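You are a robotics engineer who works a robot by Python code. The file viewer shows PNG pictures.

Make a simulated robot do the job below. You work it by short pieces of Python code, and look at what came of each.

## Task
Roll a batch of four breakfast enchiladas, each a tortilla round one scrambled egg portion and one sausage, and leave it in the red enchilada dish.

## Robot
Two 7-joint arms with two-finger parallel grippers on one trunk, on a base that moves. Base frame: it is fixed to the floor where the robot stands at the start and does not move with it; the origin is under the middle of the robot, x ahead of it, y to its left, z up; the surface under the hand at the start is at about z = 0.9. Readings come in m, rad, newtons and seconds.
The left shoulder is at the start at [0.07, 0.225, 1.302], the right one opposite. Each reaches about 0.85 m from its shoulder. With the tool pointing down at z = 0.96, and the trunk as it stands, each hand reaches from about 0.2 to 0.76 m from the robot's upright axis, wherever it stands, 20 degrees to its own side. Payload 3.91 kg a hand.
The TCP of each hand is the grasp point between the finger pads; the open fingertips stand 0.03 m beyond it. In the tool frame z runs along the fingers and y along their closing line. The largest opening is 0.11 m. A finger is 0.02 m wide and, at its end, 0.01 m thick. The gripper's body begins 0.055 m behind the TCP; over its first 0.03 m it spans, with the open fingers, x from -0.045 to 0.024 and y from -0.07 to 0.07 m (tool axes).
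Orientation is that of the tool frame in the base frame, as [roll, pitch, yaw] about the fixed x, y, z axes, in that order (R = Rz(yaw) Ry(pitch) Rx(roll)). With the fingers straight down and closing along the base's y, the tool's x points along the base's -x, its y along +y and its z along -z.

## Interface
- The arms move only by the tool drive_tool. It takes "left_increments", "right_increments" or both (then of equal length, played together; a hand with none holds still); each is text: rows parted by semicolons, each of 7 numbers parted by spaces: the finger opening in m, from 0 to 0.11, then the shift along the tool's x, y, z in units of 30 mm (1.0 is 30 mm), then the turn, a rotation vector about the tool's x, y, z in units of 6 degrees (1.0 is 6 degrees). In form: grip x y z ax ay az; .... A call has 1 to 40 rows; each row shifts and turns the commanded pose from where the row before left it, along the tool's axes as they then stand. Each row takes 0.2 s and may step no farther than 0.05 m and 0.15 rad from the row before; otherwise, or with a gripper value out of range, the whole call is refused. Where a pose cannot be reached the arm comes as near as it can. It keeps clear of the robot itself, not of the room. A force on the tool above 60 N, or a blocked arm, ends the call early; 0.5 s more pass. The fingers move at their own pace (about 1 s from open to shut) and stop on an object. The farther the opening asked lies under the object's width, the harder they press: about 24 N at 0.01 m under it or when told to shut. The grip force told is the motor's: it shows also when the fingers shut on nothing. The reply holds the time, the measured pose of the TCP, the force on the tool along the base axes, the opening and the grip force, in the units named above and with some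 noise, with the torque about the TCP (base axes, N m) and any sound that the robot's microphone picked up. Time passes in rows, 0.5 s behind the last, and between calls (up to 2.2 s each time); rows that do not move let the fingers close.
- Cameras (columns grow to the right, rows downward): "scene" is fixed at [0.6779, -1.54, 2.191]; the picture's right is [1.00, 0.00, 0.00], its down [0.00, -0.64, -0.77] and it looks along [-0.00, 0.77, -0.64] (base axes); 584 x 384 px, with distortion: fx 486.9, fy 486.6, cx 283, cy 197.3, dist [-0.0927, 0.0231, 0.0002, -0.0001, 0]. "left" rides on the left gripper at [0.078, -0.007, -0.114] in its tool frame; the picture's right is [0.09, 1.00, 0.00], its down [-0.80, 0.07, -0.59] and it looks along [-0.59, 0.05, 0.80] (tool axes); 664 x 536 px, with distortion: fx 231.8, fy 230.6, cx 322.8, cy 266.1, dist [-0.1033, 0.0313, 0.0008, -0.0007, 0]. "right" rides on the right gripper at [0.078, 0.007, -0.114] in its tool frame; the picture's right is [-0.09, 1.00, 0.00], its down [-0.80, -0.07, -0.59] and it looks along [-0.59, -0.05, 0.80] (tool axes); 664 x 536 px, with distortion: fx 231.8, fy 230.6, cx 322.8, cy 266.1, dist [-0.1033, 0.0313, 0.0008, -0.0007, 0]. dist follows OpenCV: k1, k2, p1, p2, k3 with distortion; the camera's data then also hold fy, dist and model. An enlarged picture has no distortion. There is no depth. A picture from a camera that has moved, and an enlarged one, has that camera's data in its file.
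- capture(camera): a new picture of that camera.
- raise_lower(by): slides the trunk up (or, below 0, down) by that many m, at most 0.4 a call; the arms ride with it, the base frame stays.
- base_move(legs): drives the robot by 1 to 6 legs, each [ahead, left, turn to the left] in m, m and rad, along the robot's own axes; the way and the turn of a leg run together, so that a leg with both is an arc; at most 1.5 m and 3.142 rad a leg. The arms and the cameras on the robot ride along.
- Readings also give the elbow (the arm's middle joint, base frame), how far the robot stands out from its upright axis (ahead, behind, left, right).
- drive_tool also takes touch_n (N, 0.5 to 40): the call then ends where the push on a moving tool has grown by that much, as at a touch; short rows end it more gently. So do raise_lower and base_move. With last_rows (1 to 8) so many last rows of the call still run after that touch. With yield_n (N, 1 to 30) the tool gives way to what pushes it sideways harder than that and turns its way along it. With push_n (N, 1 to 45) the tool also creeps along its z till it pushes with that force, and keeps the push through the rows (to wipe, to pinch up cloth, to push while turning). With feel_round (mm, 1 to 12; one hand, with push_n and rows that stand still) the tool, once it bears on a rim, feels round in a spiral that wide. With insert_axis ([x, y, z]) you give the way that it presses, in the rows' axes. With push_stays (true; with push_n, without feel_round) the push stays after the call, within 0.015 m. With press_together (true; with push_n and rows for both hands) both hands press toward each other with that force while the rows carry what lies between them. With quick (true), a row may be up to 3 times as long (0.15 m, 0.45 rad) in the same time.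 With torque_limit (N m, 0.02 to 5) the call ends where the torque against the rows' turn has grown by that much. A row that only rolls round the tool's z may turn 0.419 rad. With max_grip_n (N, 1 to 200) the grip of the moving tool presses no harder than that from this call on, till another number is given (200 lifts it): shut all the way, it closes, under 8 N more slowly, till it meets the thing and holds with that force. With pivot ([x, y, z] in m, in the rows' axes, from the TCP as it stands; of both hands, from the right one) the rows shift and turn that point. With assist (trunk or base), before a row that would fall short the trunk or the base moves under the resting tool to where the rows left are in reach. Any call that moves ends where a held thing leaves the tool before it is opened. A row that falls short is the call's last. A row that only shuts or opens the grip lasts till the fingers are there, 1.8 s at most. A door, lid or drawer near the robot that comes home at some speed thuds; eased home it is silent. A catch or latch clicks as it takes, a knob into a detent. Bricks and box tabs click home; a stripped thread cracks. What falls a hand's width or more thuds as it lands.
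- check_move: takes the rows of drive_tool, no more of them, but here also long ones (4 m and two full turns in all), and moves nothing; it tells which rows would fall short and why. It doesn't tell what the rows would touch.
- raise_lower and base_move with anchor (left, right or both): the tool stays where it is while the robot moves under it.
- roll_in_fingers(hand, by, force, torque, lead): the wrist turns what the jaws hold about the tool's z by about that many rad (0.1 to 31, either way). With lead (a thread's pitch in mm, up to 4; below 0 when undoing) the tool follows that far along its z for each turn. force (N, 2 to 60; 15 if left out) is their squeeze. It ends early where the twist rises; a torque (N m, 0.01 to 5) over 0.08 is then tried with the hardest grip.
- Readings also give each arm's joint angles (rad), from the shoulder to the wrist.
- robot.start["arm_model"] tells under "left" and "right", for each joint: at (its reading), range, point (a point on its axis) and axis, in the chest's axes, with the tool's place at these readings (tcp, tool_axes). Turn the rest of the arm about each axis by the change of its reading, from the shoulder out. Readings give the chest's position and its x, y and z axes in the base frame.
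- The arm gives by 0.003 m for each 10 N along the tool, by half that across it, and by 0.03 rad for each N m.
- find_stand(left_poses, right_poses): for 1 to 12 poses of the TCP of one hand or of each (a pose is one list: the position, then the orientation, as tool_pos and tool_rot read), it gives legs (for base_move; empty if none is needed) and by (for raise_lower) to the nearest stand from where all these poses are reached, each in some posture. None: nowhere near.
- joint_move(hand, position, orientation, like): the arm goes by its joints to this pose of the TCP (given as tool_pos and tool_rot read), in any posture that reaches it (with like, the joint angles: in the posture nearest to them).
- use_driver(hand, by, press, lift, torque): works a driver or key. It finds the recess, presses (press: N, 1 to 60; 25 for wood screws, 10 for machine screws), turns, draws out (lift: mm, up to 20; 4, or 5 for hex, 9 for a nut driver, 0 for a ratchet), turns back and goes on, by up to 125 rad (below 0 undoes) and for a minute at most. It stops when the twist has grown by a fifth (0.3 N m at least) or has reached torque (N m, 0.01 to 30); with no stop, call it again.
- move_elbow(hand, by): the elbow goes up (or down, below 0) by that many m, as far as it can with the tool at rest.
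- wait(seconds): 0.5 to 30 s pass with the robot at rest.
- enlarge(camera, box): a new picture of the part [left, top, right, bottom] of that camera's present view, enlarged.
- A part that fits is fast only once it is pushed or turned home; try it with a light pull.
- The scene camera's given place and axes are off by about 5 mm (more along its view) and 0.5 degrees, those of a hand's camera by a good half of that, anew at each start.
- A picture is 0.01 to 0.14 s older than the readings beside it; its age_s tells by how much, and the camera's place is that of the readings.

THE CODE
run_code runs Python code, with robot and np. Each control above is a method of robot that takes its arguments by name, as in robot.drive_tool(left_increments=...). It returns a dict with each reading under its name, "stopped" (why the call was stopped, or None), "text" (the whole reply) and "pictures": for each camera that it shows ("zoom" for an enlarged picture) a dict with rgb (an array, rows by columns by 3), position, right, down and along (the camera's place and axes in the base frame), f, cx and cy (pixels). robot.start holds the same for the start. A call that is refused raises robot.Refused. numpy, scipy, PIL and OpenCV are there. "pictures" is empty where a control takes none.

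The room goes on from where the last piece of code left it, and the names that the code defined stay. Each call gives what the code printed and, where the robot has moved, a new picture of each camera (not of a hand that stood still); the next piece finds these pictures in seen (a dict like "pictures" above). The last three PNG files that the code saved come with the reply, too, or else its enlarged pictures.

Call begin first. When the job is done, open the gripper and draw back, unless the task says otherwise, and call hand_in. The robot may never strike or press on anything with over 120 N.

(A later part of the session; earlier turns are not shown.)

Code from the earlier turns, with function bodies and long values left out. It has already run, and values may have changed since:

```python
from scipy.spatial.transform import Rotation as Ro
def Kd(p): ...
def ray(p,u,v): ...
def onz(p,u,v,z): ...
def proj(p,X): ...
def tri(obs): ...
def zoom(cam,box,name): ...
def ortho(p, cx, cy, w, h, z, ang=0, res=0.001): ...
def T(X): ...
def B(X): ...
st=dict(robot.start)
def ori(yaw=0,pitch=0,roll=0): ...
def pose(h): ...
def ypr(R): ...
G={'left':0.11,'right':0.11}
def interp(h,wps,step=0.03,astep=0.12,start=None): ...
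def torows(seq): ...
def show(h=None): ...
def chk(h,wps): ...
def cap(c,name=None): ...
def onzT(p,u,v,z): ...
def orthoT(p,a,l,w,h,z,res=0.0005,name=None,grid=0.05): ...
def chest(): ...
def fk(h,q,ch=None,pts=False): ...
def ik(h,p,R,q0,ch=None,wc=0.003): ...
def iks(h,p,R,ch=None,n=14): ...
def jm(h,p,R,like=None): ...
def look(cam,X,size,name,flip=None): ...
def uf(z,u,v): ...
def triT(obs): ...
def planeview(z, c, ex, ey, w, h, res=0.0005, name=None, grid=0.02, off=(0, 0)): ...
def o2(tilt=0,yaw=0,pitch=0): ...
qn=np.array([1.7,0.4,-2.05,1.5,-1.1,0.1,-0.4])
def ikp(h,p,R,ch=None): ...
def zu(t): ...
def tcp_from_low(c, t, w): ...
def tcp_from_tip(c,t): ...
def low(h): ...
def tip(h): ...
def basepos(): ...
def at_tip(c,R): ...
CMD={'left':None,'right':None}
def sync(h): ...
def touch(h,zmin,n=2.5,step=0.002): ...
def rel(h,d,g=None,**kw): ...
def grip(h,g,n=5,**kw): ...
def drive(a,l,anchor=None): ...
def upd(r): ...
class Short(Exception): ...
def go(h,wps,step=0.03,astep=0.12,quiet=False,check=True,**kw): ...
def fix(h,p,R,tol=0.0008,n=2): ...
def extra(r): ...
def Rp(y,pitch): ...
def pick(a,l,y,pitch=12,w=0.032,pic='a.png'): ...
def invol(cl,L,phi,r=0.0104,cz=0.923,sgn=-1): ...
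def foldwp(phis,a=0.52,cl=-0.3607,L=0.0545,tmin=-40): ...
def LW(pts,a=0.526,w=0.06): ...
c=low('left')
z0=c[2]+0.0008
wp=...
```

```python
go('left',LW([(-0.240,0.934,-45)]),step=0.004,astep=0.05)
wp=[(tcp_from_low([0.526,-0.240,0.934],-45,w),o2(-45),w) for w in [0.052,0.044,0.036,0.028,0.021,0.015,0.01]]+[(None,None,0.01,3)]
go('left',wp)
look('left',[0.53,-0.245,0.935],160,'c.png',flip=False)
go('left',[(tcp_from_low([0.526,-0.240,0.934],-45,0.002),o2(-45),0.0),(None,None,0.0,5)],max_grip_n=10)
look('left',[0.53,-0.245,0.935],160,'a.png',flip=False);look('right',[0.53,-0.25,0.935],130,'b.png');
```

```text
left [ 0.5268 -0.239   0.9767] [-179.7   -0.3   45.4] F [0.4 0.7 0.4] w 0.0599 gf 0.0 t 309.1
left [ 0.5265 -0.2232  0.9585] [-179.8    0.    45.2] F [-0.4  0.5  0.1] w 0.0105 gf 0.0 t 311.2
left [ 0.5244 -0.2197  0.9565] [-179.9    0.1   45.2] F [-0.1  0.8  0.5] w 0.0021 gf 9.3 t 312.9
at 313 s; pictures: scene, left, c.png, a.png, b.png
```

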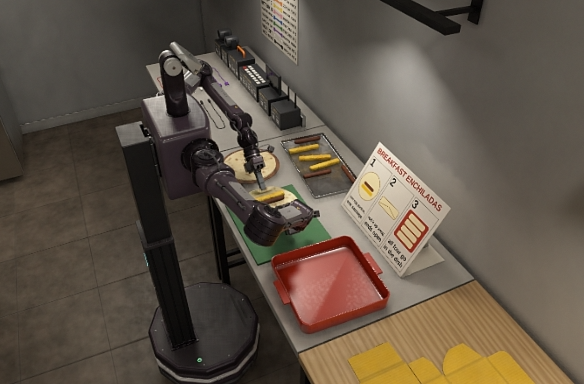

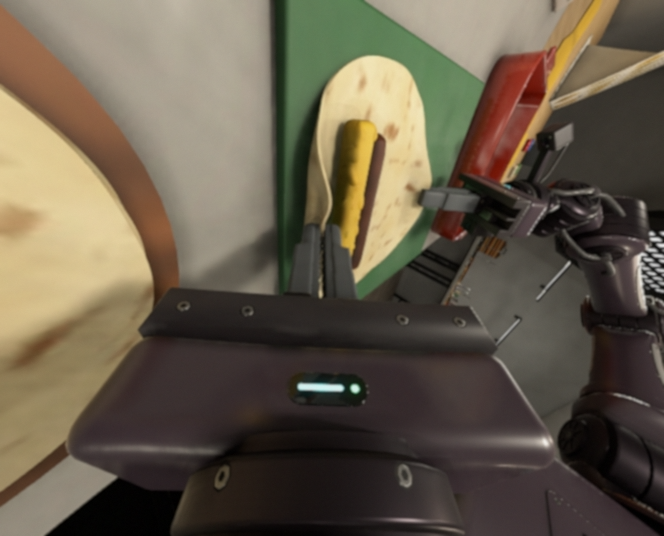

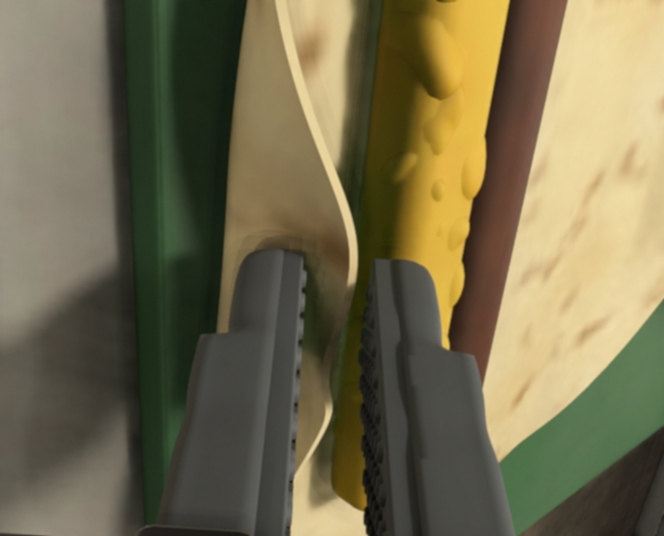

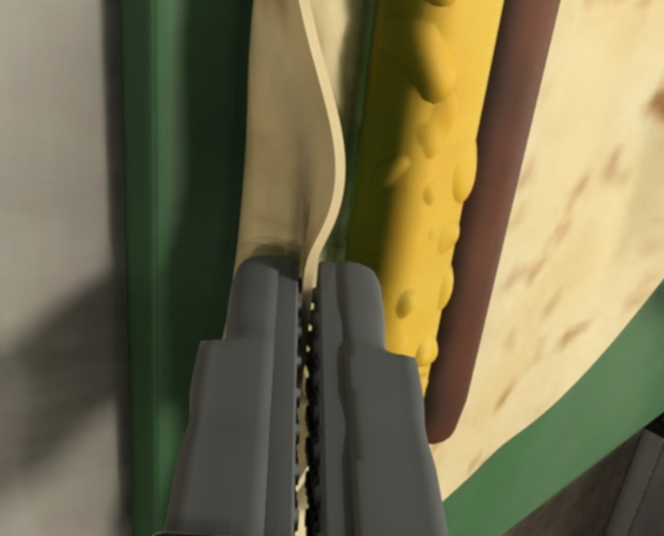

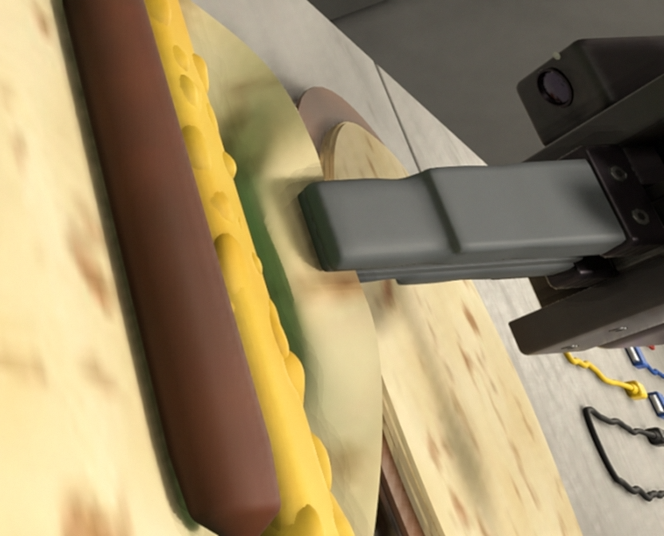

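```python
def TW(pts,a=0.526): return [(tcp_from_tip([a,l,z],t),o2(t)) for l,z,t in pts]
go('left',TW([(-0.246,0.946,-38),(-0.255,0.954,-28),(-0.267,0.957,-18),(-0.280,0.954,-15),(-0.289,0.947,-15),(-0.291,0.943,-15)]),step=0.003,astep=0.04);print(tip('left'))
look('left',[0.53,-0.285,0.935],220,'a.png',flip=False);look('right',[0.53,-0.29,0.935],150,'b.png');
```

```text
left [ 0.5269 -0.2834  0.9714] [-179.6   -0.1   15.4] F [-0.1  0.   0.1] w 0.0017 gf 9.7 t 319.1
[ 0.527  -0.2913  0.9425]
at 319 s; pictures: scene, left, a.png, b.png
```

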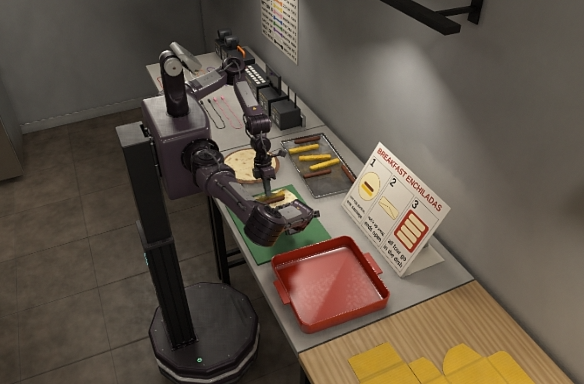

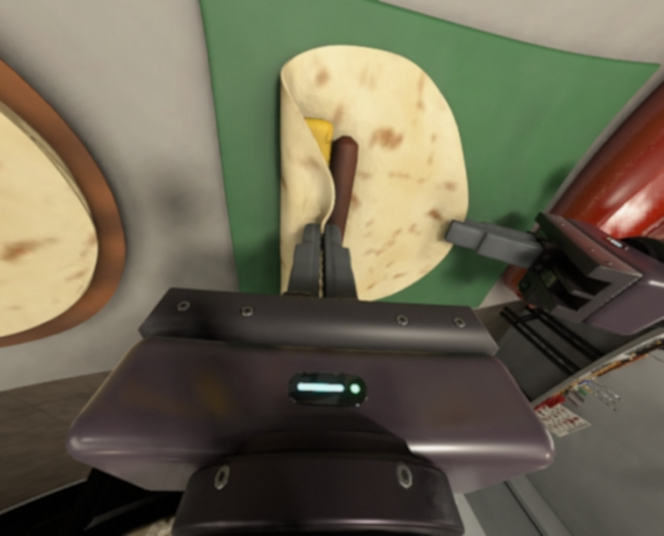

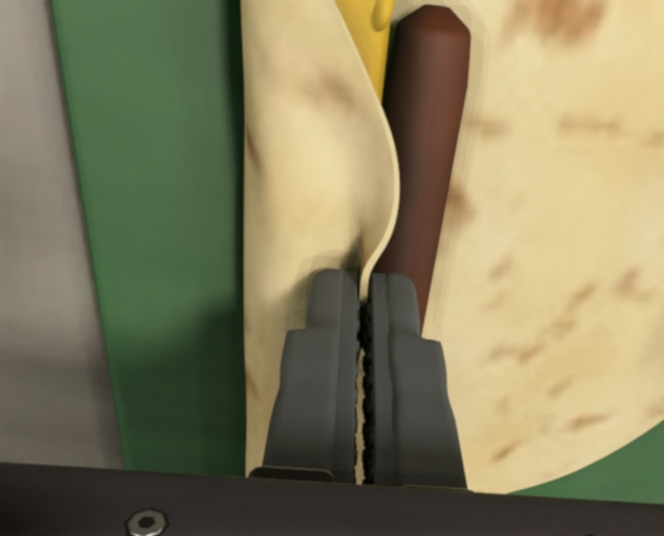

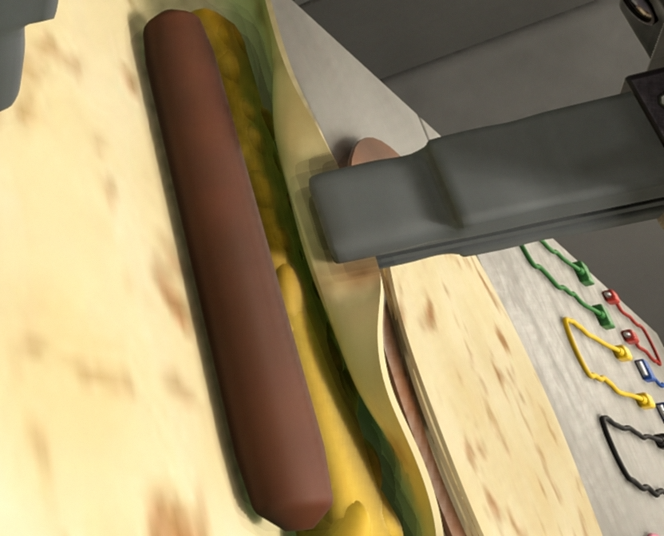

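```python
def tcp_from_piv(c,t,w):
    # c: centre of the rounded outer corner of the lower finger
    z,u=zu(t); return np.array(c,float)-0.027*z+np.sign(t)*u*(w/2+0.007)
def piv(h):
    p,R=pose(h);w=st[h+'_gripper_width'];y=R[:,1]*np.sign(R[2,1]);return p+0.027*R[:,2]-y*(w/2+0.007)
print(piv('left'))
wp=[(tcp_from_piv([0.526,l,z],t,0.002),o2(t)) for l,z,t in [(-0.284,0.942,-22),(-0.284,0.941,-32),(-0.284,0.940,-42),(-0.284,0.940,-52),(-0.284,0.940,-60)]]
go('left',wp,step=0.003,astep=0.04,touch_n=4);print(piv('left'))
touch('left',pose('left')[0][2]-0.01,2,0.0007);print(piv('left'))
look('left',[0.53,-0.285,0.935],220,'a.png',flip=False);look('right',[0.53,-0.29,0.935],150,'b.png');
```

```text
[ 0.5269 -0.283   0.9433]
touch: stopped in row 11  []
left [ 0.5262 -0.2775  0.9684] [-179.7   -0.1   32.4] F [-0.4  0.8  1.4] w 0.0018 gf 10.2 t 321.7
[ 0.5263 -0.2853  0.9414]
touch: stopped in row 4 ( []
left [ 0.5277 -0.277   0.9694] [-179.6   -0.    32.3] F [-0.7  0.3  1.2] w 0.0018 gf 9.8 t 324.1
[ 0.5277 -0.2848  0.9424]
at 324 s; pictures: scene, left, a.png, b.png
```

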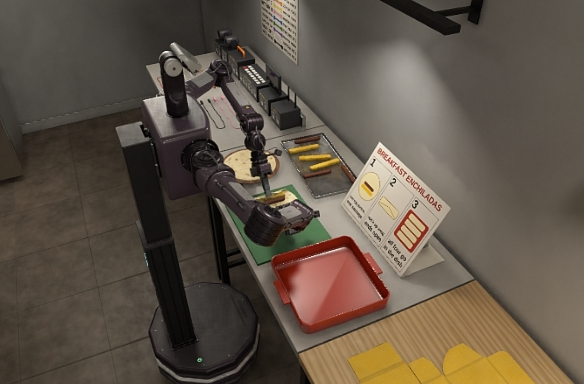

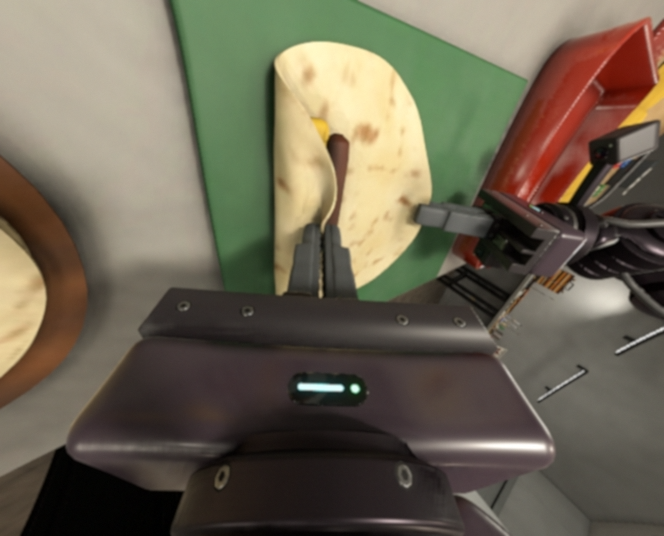

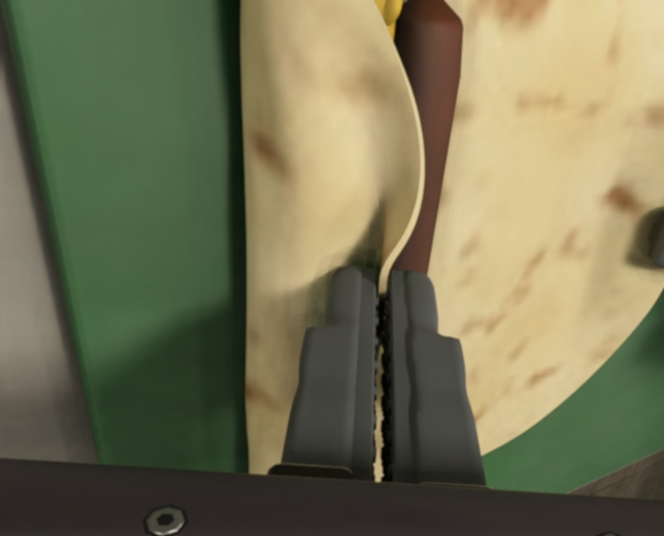

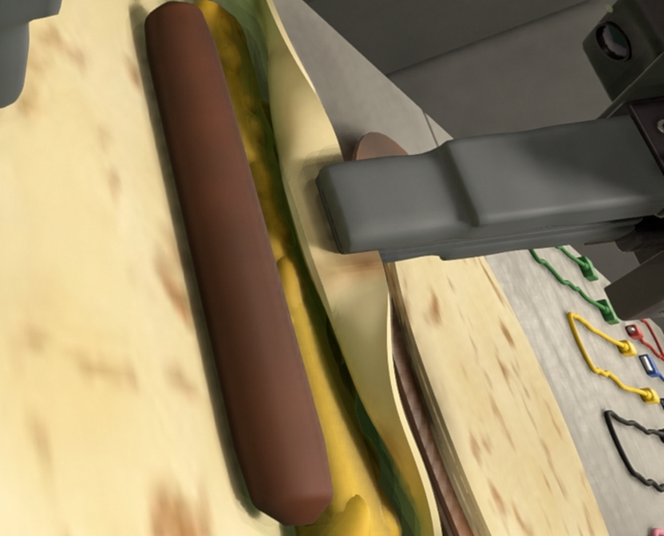

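```python
def Fz(h,s=0.6):
    upd(robot.wait(seconds=s)); return T(st[h+'_force'])
def hold(h,Ft,n=5,k=0.0002,tol=0.8,cap_=0.0008):
    out=[]
    for i in range(n):
        f=Fz(h)[2]; out.append(round(f,1))
        if abs(f-Ft)<tol: break
        rel(h,[0,0,float(np.clip((f-Ft)*k,-cap_,cap_))],quiet=True)
    return out
print(hold('left',2.5),piv('left'))
def open_fixed(h,ws,sgn_t):
    # change the opening, keeping the lower finger in place: fingers first when opening
    w0=st[h+'_gripper_width']
    for w in ws:
        p,R=CMD[h]; y=R[:,1]*np.sign(R[2,1]); d=y*(w-w0)/2
        if w>w0: go(h,[(p,R,w,4),(p+d,R,w)],quiet=True,check=False)
        else: go(h,[(p+d,R,G[h],2),(p+d,R,w,4)],quiet=True,check=False)
        w0=w; print(w,st[h+'_gripper_width'],hold(h,2.5,n=3),piv(h))
open_fixed('left',[0.0052,0.0084,0.0116,0.0148],-1)
look('left',[0.53,-0.29,0.938],180,'a.png',flip=False);look('right',[0.53,-0.29,0.935],150,'b.png');
```

```text
[np.float64(1.7), np.float64(1.2), np.float64(1.7), np.float64(1.3), np.float64(3.6)] [ 0.5277 -0.2848  0.9422]
0.0052 0.0056 [np.float64(2.4)] [ 0.5276 -0.2842  0.9406]
0.0084 0.0082 [np.float64(3.5), np.float64(2.5)] [ 0.5267 -0.2848  0.9407]
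0.0116 0.011 [np.float64(2.5)] [ 0.5259 -0.2836  0.941 ]
0.0148 0.0149 [np.float64(4.5), np.float64(3.5), np.float64(1.5)] [ 0.5279 -0.2842  0.9412]
at 341 s; pictures: scene, left, a.png, b.png
```

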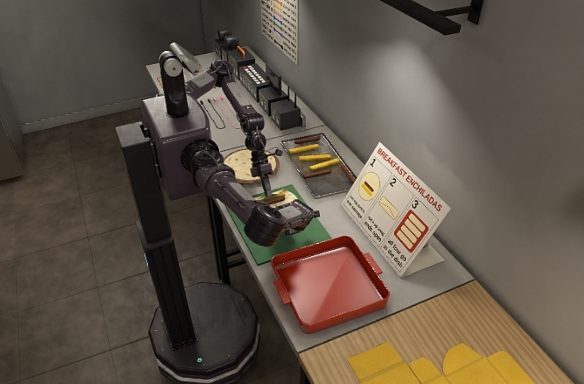

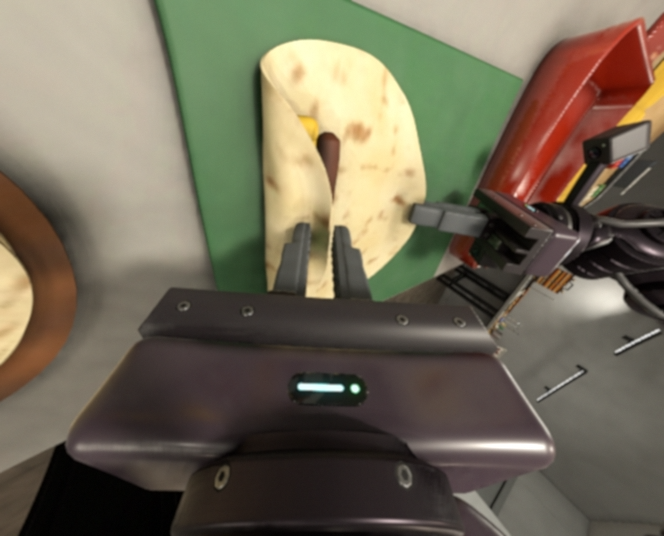

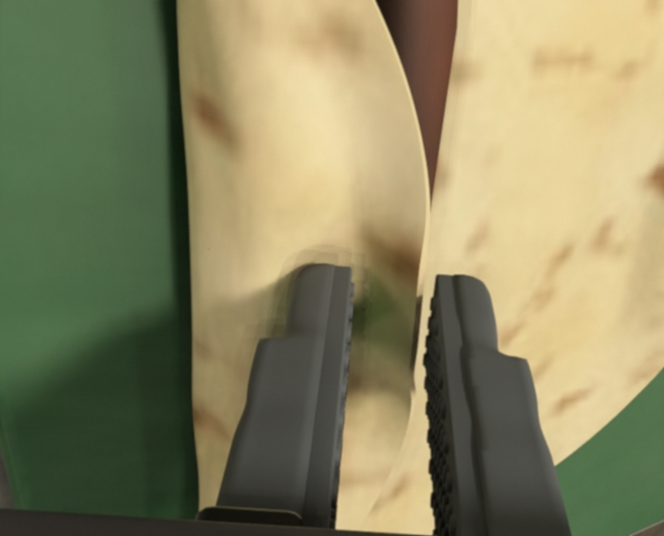

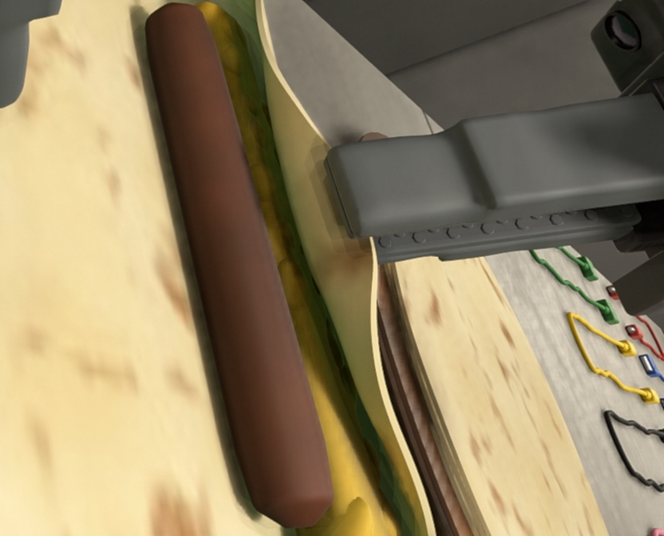

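```python
open_fixed('left',[0.018,0.0212,0.0244,0.0276],-1)
look('left',[0.53,-0.29,0.938],200,'a.png',flip=False);look('right',[0.53,-0.29,0.935],150,'b.png');
```

```text
0.018 0.0176 [np.float64(2.7)] [ 0.5265 -0.2842  0.94  ]
0.0212 0.0209 [np.float64(2.4)] [ 0.5268 -0.2858  0.9412]
0.0244 0.0243 [np.float64(0.5), np.float64(1.9)] [ 0.5272 -0.2853  0.9407]
0.0276 0.0272 [np.float64(2.0)] [ 0.5276 -0.2839  0.9409]
at 350 s; pictures: scene, left, a.png, b.png
```

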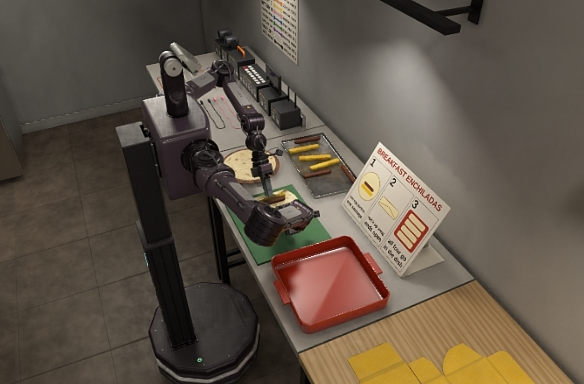

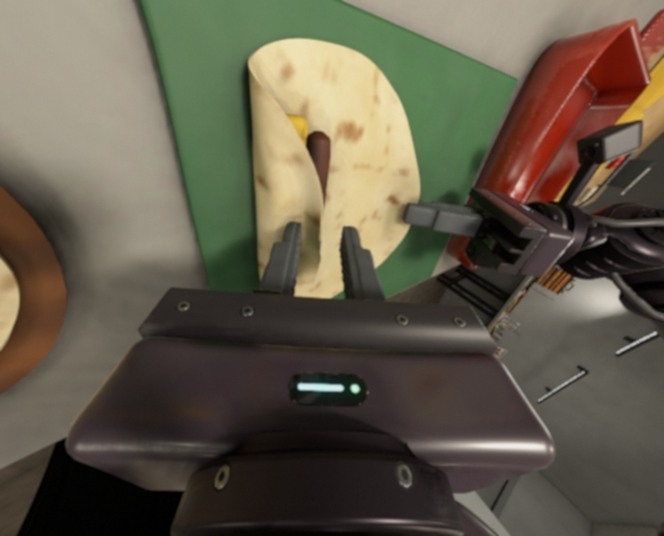

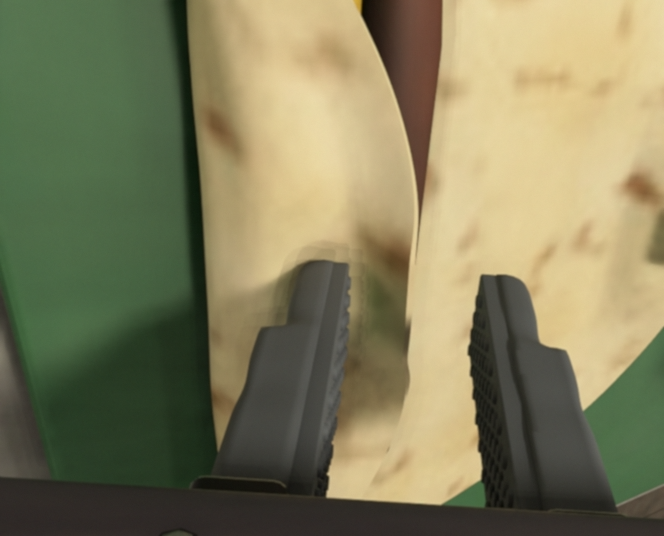

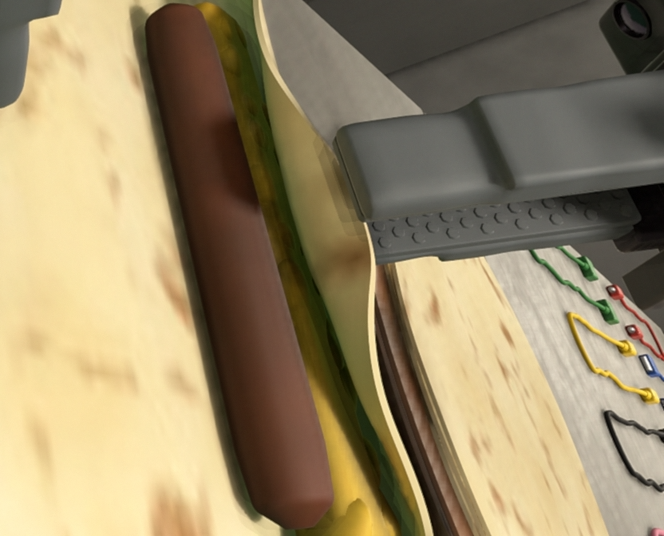

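```python
zl=look('left',[0.53,-0.29,0.938],200,None,flip=False);zr=look('right',[0.53,-0.29,0.935],150,None)
print(triT([(zl,392,250),uf(zr,348,266)]))
print(triT([(zl,416,258),uf(zr,374,266)]))
upd(robot.wait(seconds=30));show('left')
zl=look('left',[0.53,-0.29,0.938],200,'a.png',flip=False);zr=look('right',[0.53,-0.29,0.935],150,'b.png')
p=cap('left');orthoT(p,0.55,-0.30,0.2,0.2,0.93,0.0003,'c.png',grid=0.01);
```

```text
(array([ 0.5382, -0.2991,  0.9447]), [0.0001, 0.0001])
(array([ 0.5396, -0.3007,  0.9512]), [0.0005, 0.0005])
left [ 0.5277 -0.2871  0.9747] [-179.6   -0.2   32.2] F [-0.7 -0.   2.2] w 0.0271 gf 0.2 t 379.6
at 380 s; pictures: scene, a.png, b.png, c.png
```

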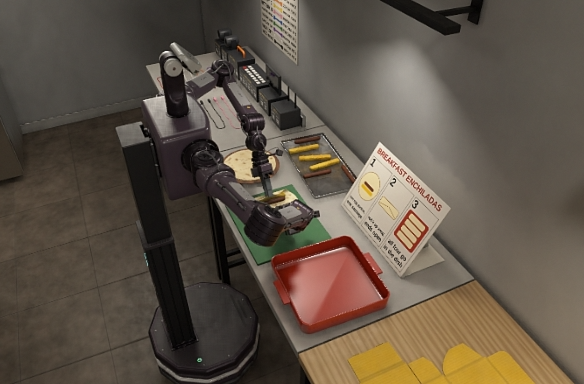

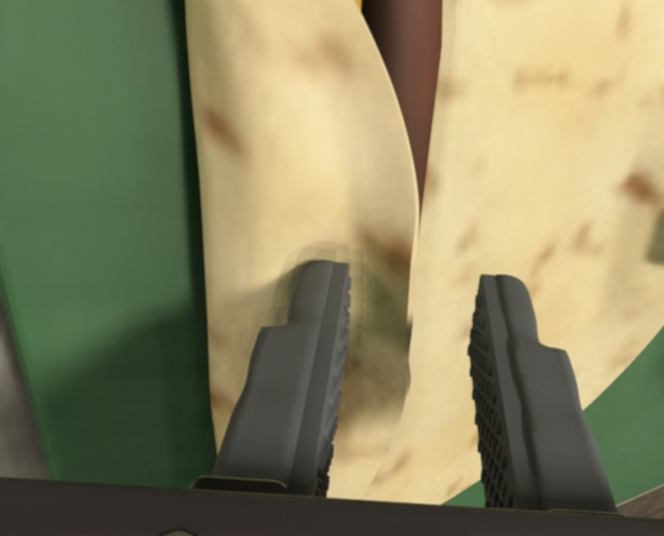

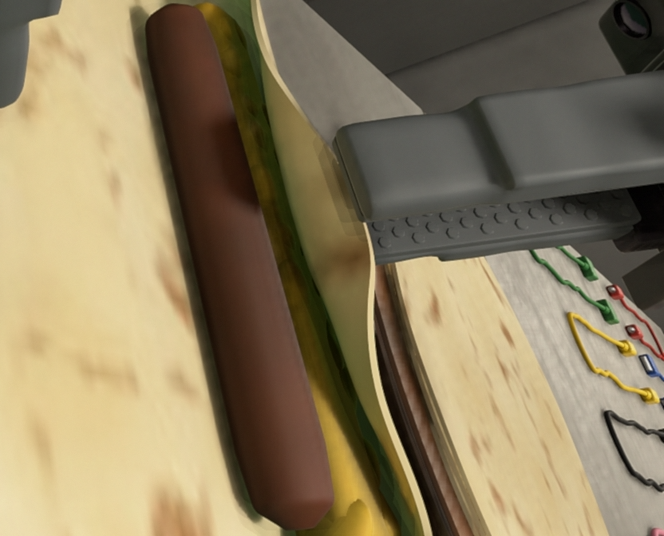

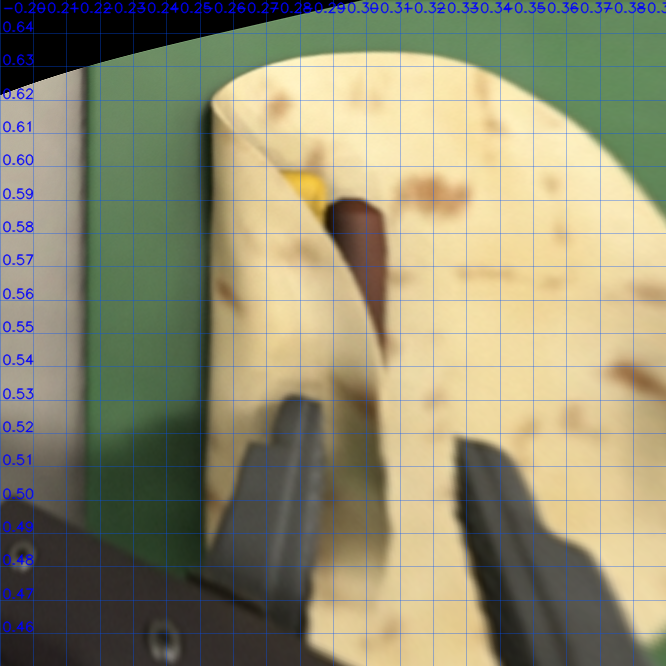

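```python
def rot_piv(h,ts,Ft=2.5):
    for t in ts:
        p,R=CMD[h]; w=st[h+'_gripper_width']; y=R[:,1]*np.sign(R[2,1]); c=p+0.027*R[:,2]-y*(w/2+0.007)
        go(h,[(tcp_from_piv(c,t,w),o2(t))],astep=0.025,quiet=True,check=False)
        print(t,[float(x) for x in hold(h,Ft,n=3)],piv(h))
rot_piv('left',[-37,-42,-47,-52,-57,-62])
look('left',[0.53,-0.29,0.94],200,'a.png',flip=False);look('right',[0.53,-0.29,0.935],150,'b.png');
```

```text
-37 [3.7, 2.8] [ 0.5266 -0.2844  0.9414]
-42 [2.0] [ 0.5266 -0.2859  0.9404]
-47 [1.2, 3.9, 2.4] [ 0.5268 -0.2821  0.9407]
-52 [3.7, 3.1] [ 0.526  -0.2844  0.9406]
-57 [1.0, 1.5, 1.4] [ 0.5266 -0.2841  0.9398]
-62 [3.4, 2.2] [ 0.5269 -0.2831  0.9413]
at 398 s; pictures: scene, left, a.png, b.png
```

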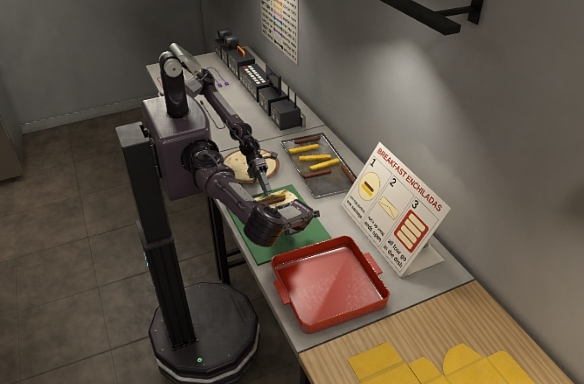

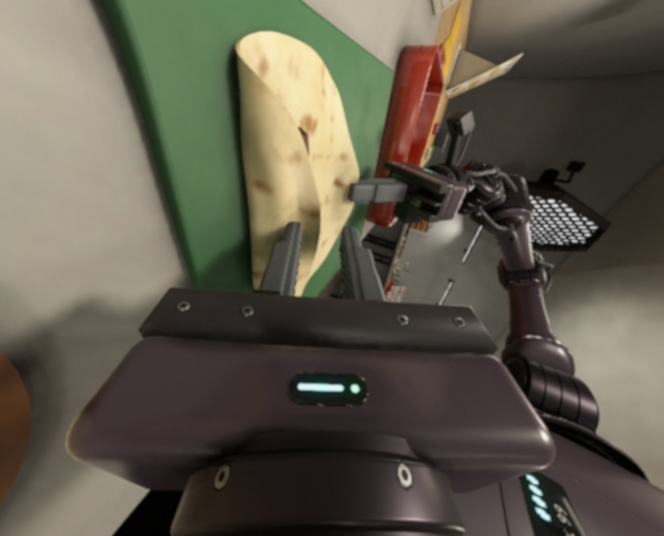

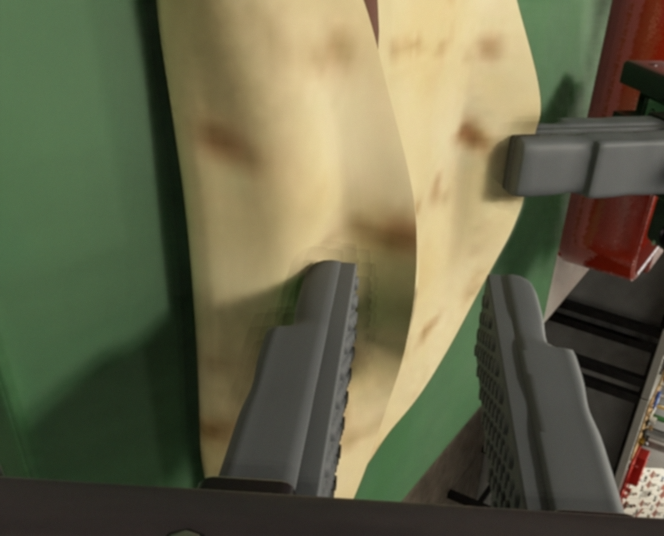

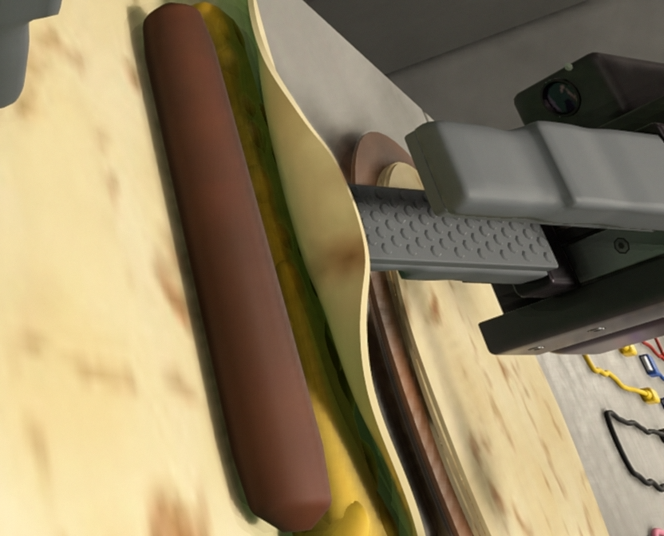

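```python
open_fixed('left',[0.0235,0.020,0.0165,0.013,0.0095,0.006,0.0025],-1)
print(tip('right'))
def outer(phis,ts,a=0.522,cl=-0.3045,L=0.117):
    return [(tcp_from_tip([a,*invol(cl,L,f)],t),o2(t)) for f,t in zip(phis,ts)]
for f in [10,30,60,90,110,120,130,140]: print(f,invol(-0.3045,0.117,f))
chk('right',outer([15,30,45,60,75,90,105,115,125],[50,48,42,32,22,12,5,0,0]))
```

```text
0.0235 0.0232 [np.float64(1.9)] [ 0.527  -0.2845  0.9414]
0.02 0.0197 [np.float64(3.4), np.float64(2.7)] [ 0.5272 -0.2841  0.9406]
0.0165 0.0157 [np.float64(2.6)] [ 0.5258 -0.285   0.9406]
0.013 0.0119 [np.float64(2.4)] [ 0.527  -0.2839  0.9402]
0.0095 0.0091 [np.float64(2.7)] [ 0.5266 -0.2853  0.9412]
0.006 0.0062 [np.float64(3.8), np.float64(4.8), np.float64(3.2)] [ 0.5271 -0.2848  0.9413]
0.0025 0.0019 [np.float64(0.2), np.float64(0.7), np.float64(2.3)] [ 0.526  -0.2846  0.94  ]
[ 0.5222 -0.4203  0.9268]
10 [-0.4197  0.9328]
30 [-0.4063  0.9698]
60 [-0.3666  1.0097]
90 [-0.3149  1.0237]
110 [-0.2811  1.0177]
120 [-0.2659  1.0107]
130 [-0.2524  1.0012]
140 [-0.241   0.9898]
every row is in reach
at 418 s; pictures: scene, left
```

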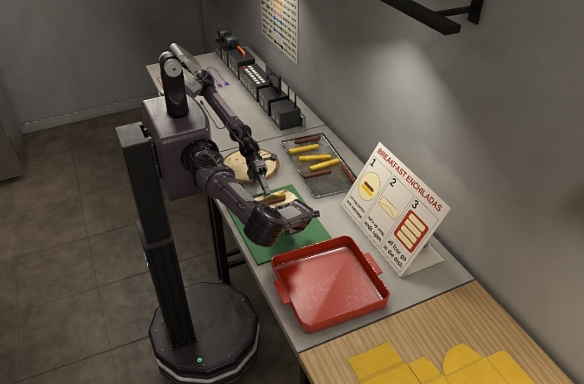

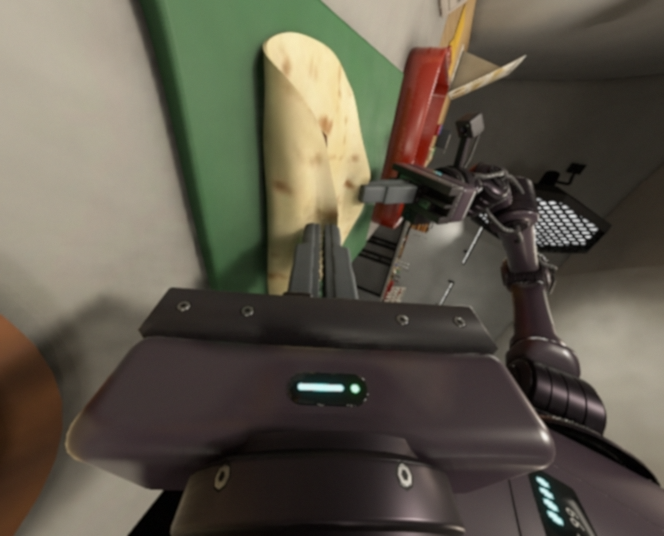

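```python
print([float(x) for x in hold('left',3.5,n=3)])
go('right',outer([15,30,45,60,75,90,100,110],[50,48,42,32,22,12,6,2],L=0.113),step=0.005,astep=0.04)
show('left')
look('left',[0.54,-0.30,0.95],300,'a.png',flip=False);look('right',[0.56,-0.29,0.95],300,'b.png');look('scene',[0.524,-0.29,0.95],90,'c.png');
```

```text
[1.7, 3.2]
right [ 0.5231 -0.282   1.0432] [179.8  -0.2  -1.9] F [-1.1 -0.5 -1.3] w 0.002 gf 9.8 t 431.0
left [ 0.5257 -0.2634  0.9598] [-179.8    0.2   62.1] F [-0.5 -0.6  3.4] w 0.0014 gf 0.0 t 431.0
at 432 s; pictures: scene, right, a.png, b.png, c.png
```

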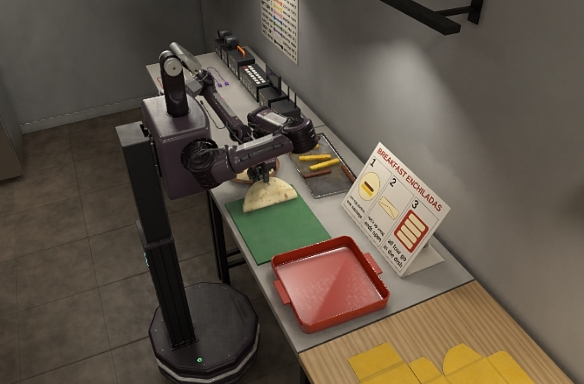

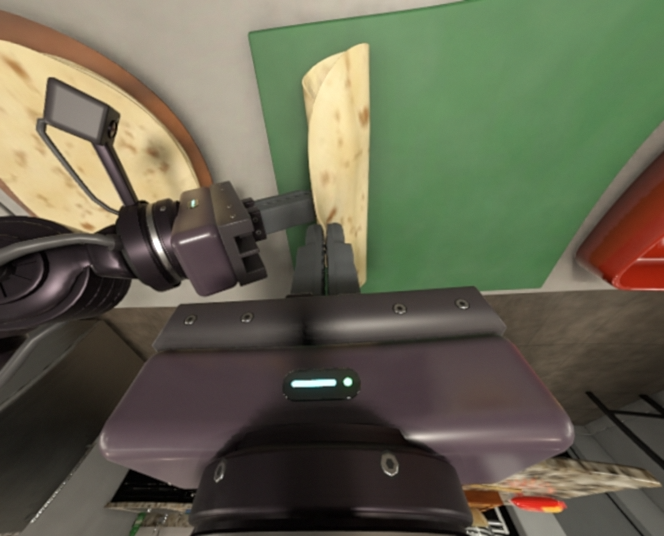

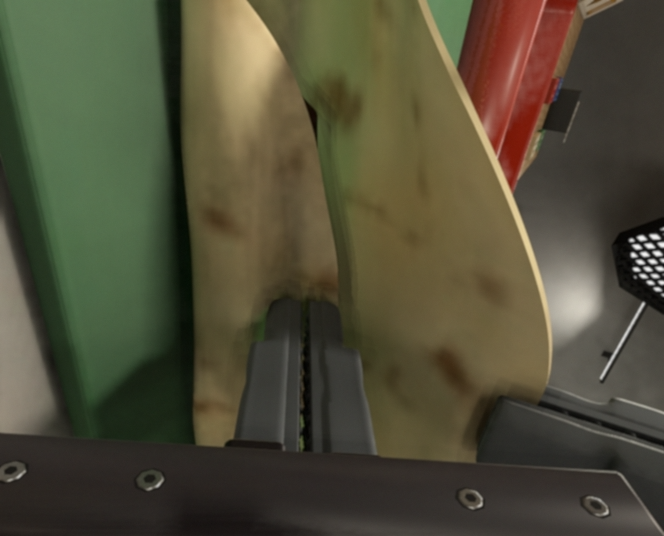

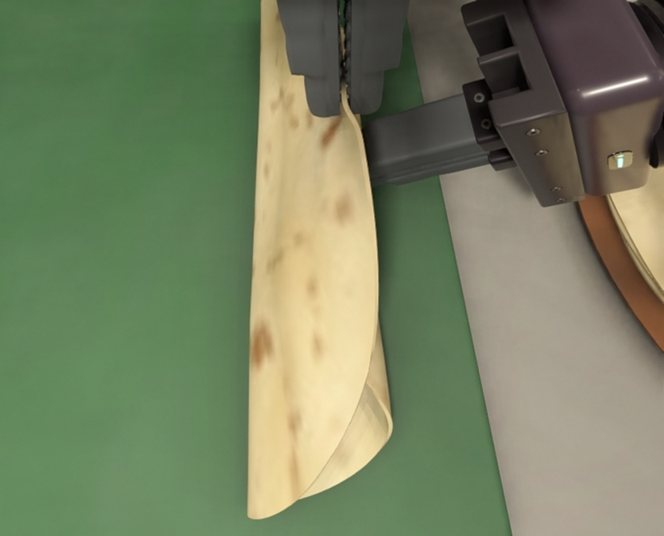

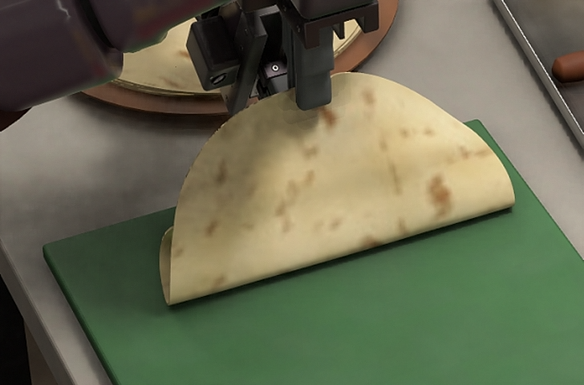

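```python
def Ry_(t,yaw): return Ro.from_euler('z',yaw,degrees=True).as_matrix()@o2(t)
def tcp_piv_R(c,R,w):
    y=R[:,1]*np.sign(R[2,1]); return np.array(c,float)-0.027*R[:,2]+y*(w/2+0.007)
c=piv('left');print(c,Ry_(-62,50)[:,2])
c0,C0=chest()
for a,l,z in [(c0[0],c0[1],c0[2]),(c0[0],c0[1],c0[2]+0.1),(0.08,-0.27,1.3),(0.0,-0.27,1.3),(0.08,-0.35,1.3),(0.0,-0.35,1.3),(-0.08,-0.3,1.25)]:
    ch=(np.array([a,l,z]),C0); s='l:'
    for y in [30,45,60,75,90]:
        R=Ry_(-65,y);q,e,m=ik('left',tcp_piv_R(c,R,0.002),R,qn,ch); s+=(' %.2f'%m if e<0.002 else ' X%02d'%min(99,e*1000))
    s+=' r:'
    for p,R in [([0.52,-0.44,0.947],o2(50)),([0.52,-0.31,1.05],o2(10)),([0.53,-0.235,0.96],o2(0)),([0.53,-0.225,0.96],o2(-20))]:
        q,e,m=ik('right',np.array(p),R,qn,ch); s+=(' %.2f'%m if e<0.002 else ' X%02d'%min(99,e*1000))
    print(round(a,2),round(l,2),round(z,2),s)
chk('left',[(tcp_piv_R(c,Ry_(-62,y),0.002),Ry_(-62,y)) for y in [10,20,30,40,50,60,70]]);
```

```text
[ 0.5257 -0.2837  0.9404] [ 0.6764 -0.5675 -0.4695]
0.18 -0.27 1.3 l: 0.27 0.23 0.27 0.22 0.03 r: 0.44 0.28 0.39 0.07
0.18 -0.27 1.4 l: 0.58 0.55 0.59 0.15 0.14 r: 0.72 0.40 0.35 0.07
0.08 -0.27 1.3 l: 0.52 0.44 0.43 0.22 0.33 r: 0.65 0.41 0.36 0.02
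0.0 -0.27 1.3 l: 0.77 0.66 0.62 0.67 0.55 r: 0.62 0.39 0.31 X13
0.08 -0.35 1.3 l: 0.50 0.39 0.34 0.37 0.39 r: 0.69 0.44 0.18 X31
0.0 -0.35 1.3 l: 0.75 0.61 0.54 0.54 0.34 r: 0.66 0.41 0.00 X50
-0.08 -0.3 1.25 l: 0.96 0.81 0.72 0.72 0.67 r: 0.60 0.37 X05 X54
every row is in reach
at 432 s; pictures: scene
```

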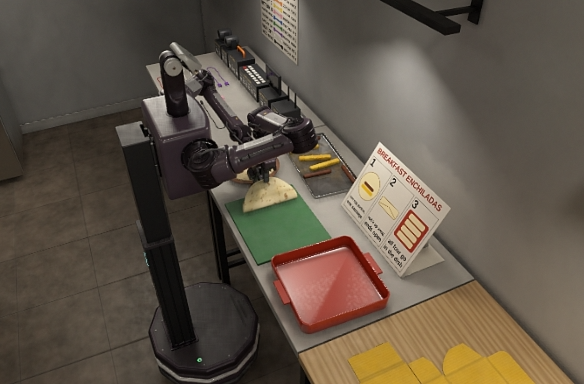

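```python
wp=TW([(-0.272,1.005,8),(-0.263,0.996,14),(-0.256,0.988,18),(-0.252,0.983,20)],a=0.524)
chk('right',wp)
go('right',wp,step=0.004,astep=0.04,touch_n=3);show('left')
look('left',[0.54,-0.29,0.95],300,'a.png',flip=False);look('right',[0.56,-0.28,0.95],300,'b.png');look('scene',[0.524,-0.29,0.95],90,'c.png');
```

```text
every row is in reach
touch: stopped in row 11  []
right [ 0.5239 -0.2662  1.0162] [179.6  -0.2 -18.5] F [ 0.2 -1.8  1.4] w 0.002 gf 9.9 t 434.4
left [ 0.5264 -0.2638  0.9613] [-179.8    0.2   62.2] F [-0.1  0.8  0.4] w 0.0009 gf 0.0 t 434.4
at 434 s; pictures: scene, right, a.png, b.png, c.png
```

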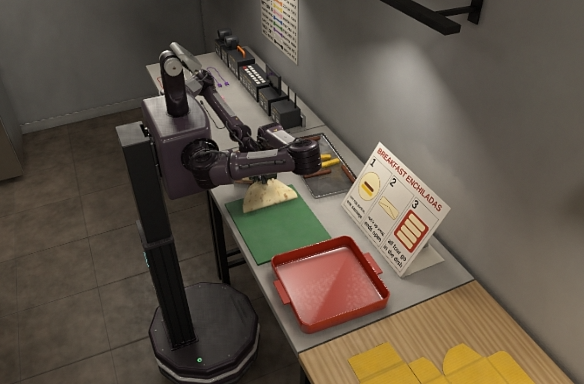

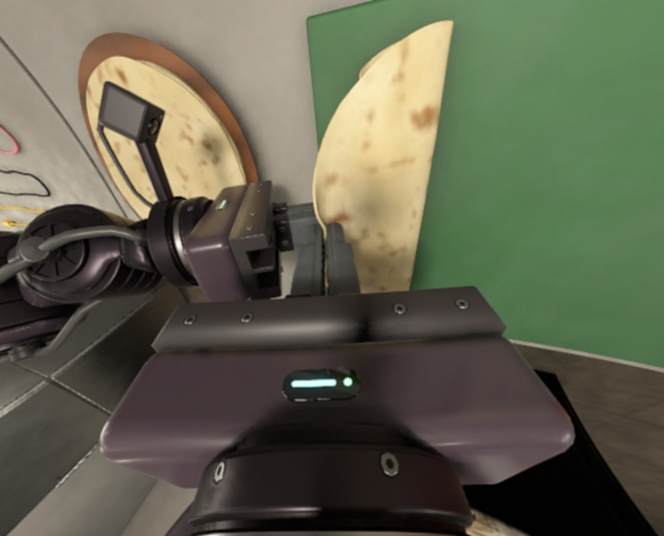

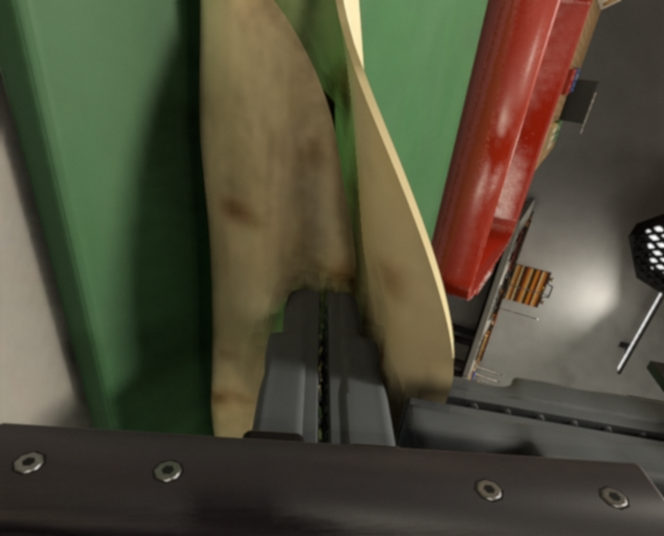

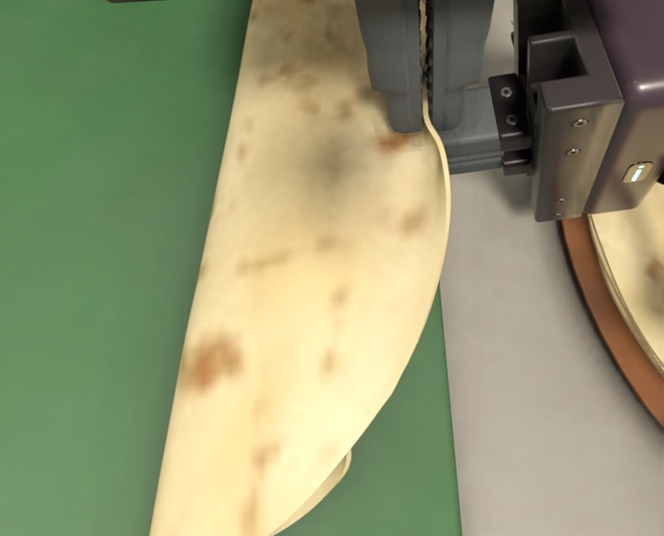

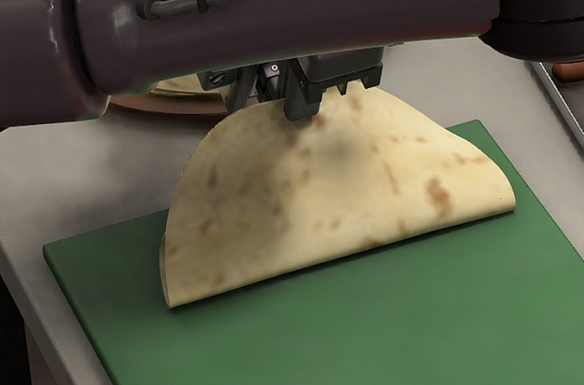

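```python
def go2(wl,wr,**kw):
    # equal-length lists of (p,R,g) rows for both hands
    for h in ['left','right']:
        if CMD[h] is None: sync(h)
    sl=[(*CMD['left'],G['left'])]+wl; sr=[(*CMD['right'],G['right'])]+wr
    a=dict(left_increments=';'.join(torows(sl)),right_increments=';'.join(torows(sr)))
    c=robot.check_move(**a)['text']
    if 'every row is in reach' not in c: raise Short(c)
    r=upd(robot.drive_tool(**a,**kw)); e=[x for x in extra(r) if 'mean' not in x]
    G['left'],G['right']=wl[-1][2],wr[-1][2]
    if r['stopped'] or e: print(r['stopped'],e); CMD['left']=CMD['right']=None
    else: CMD['left'],CMD['right']=wl[-1][:2],wr[-1][:2]
    show(); return r
sync('left');sync('right')
rel('right',[0,-0.002,0.003]);print([float(x) for x in hold('left',1.5,n=2)])
pl,Rl=CMD['left'];pr_,Rr_=CMD['right'];tr=tip('right');print(tr)
zl_=Rl[:,2]
wl=[(pl-0.125*zl_,Rl,0.0025)]*2+[(pl-0.125*zl_,Rl,0.0025)]*2
tgt=np.array([0.524,-0.226,0.948])
wr=[(tcp_from_tip(tr+0.3*(tgt-tr),16),o2(16),0.0),(tcp_from_tip(tgt,5),o2(5),0.0),(tcp_from_tip(tgt,0),o2(0),0.0),(tcp_from_tip(tgt,0),o2(0),0.0)]
go2(wl,wr,quick=True)
look('left',[0.54,-0.28,0.93],200,'a.png',flip=False);look('right',[0.58,-0.28,0.93],300,'b.png');look('scene',[0.524,-0.29,0.93],90,'c.png');
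```

```text
right [ 0.5239 -0.2672  1.0187] [179.8   0.1 -19.1] F [ 0.3 -0.1  0.4] w 0.002 gf 10.3 t 436.2
[2.4, 2.4]
[ 0.5242 -0.2573  0.9904]
left [ 0.5223 -0.1549  1.0162] [-179.8    0.3   62.2] F [ 0.6  0.2 -0.6] w 0.0019 gf 0.1 t 440.1
right [ 0.5238 -0.2255  0.9784] [-179.9    0.1    0.2] F [-0.5 -0.3 -0.5] w 0.002 gf 9.9 t 440.1
at 440 s; pictures: scene, right, left, a.png, b.png, c.png
```

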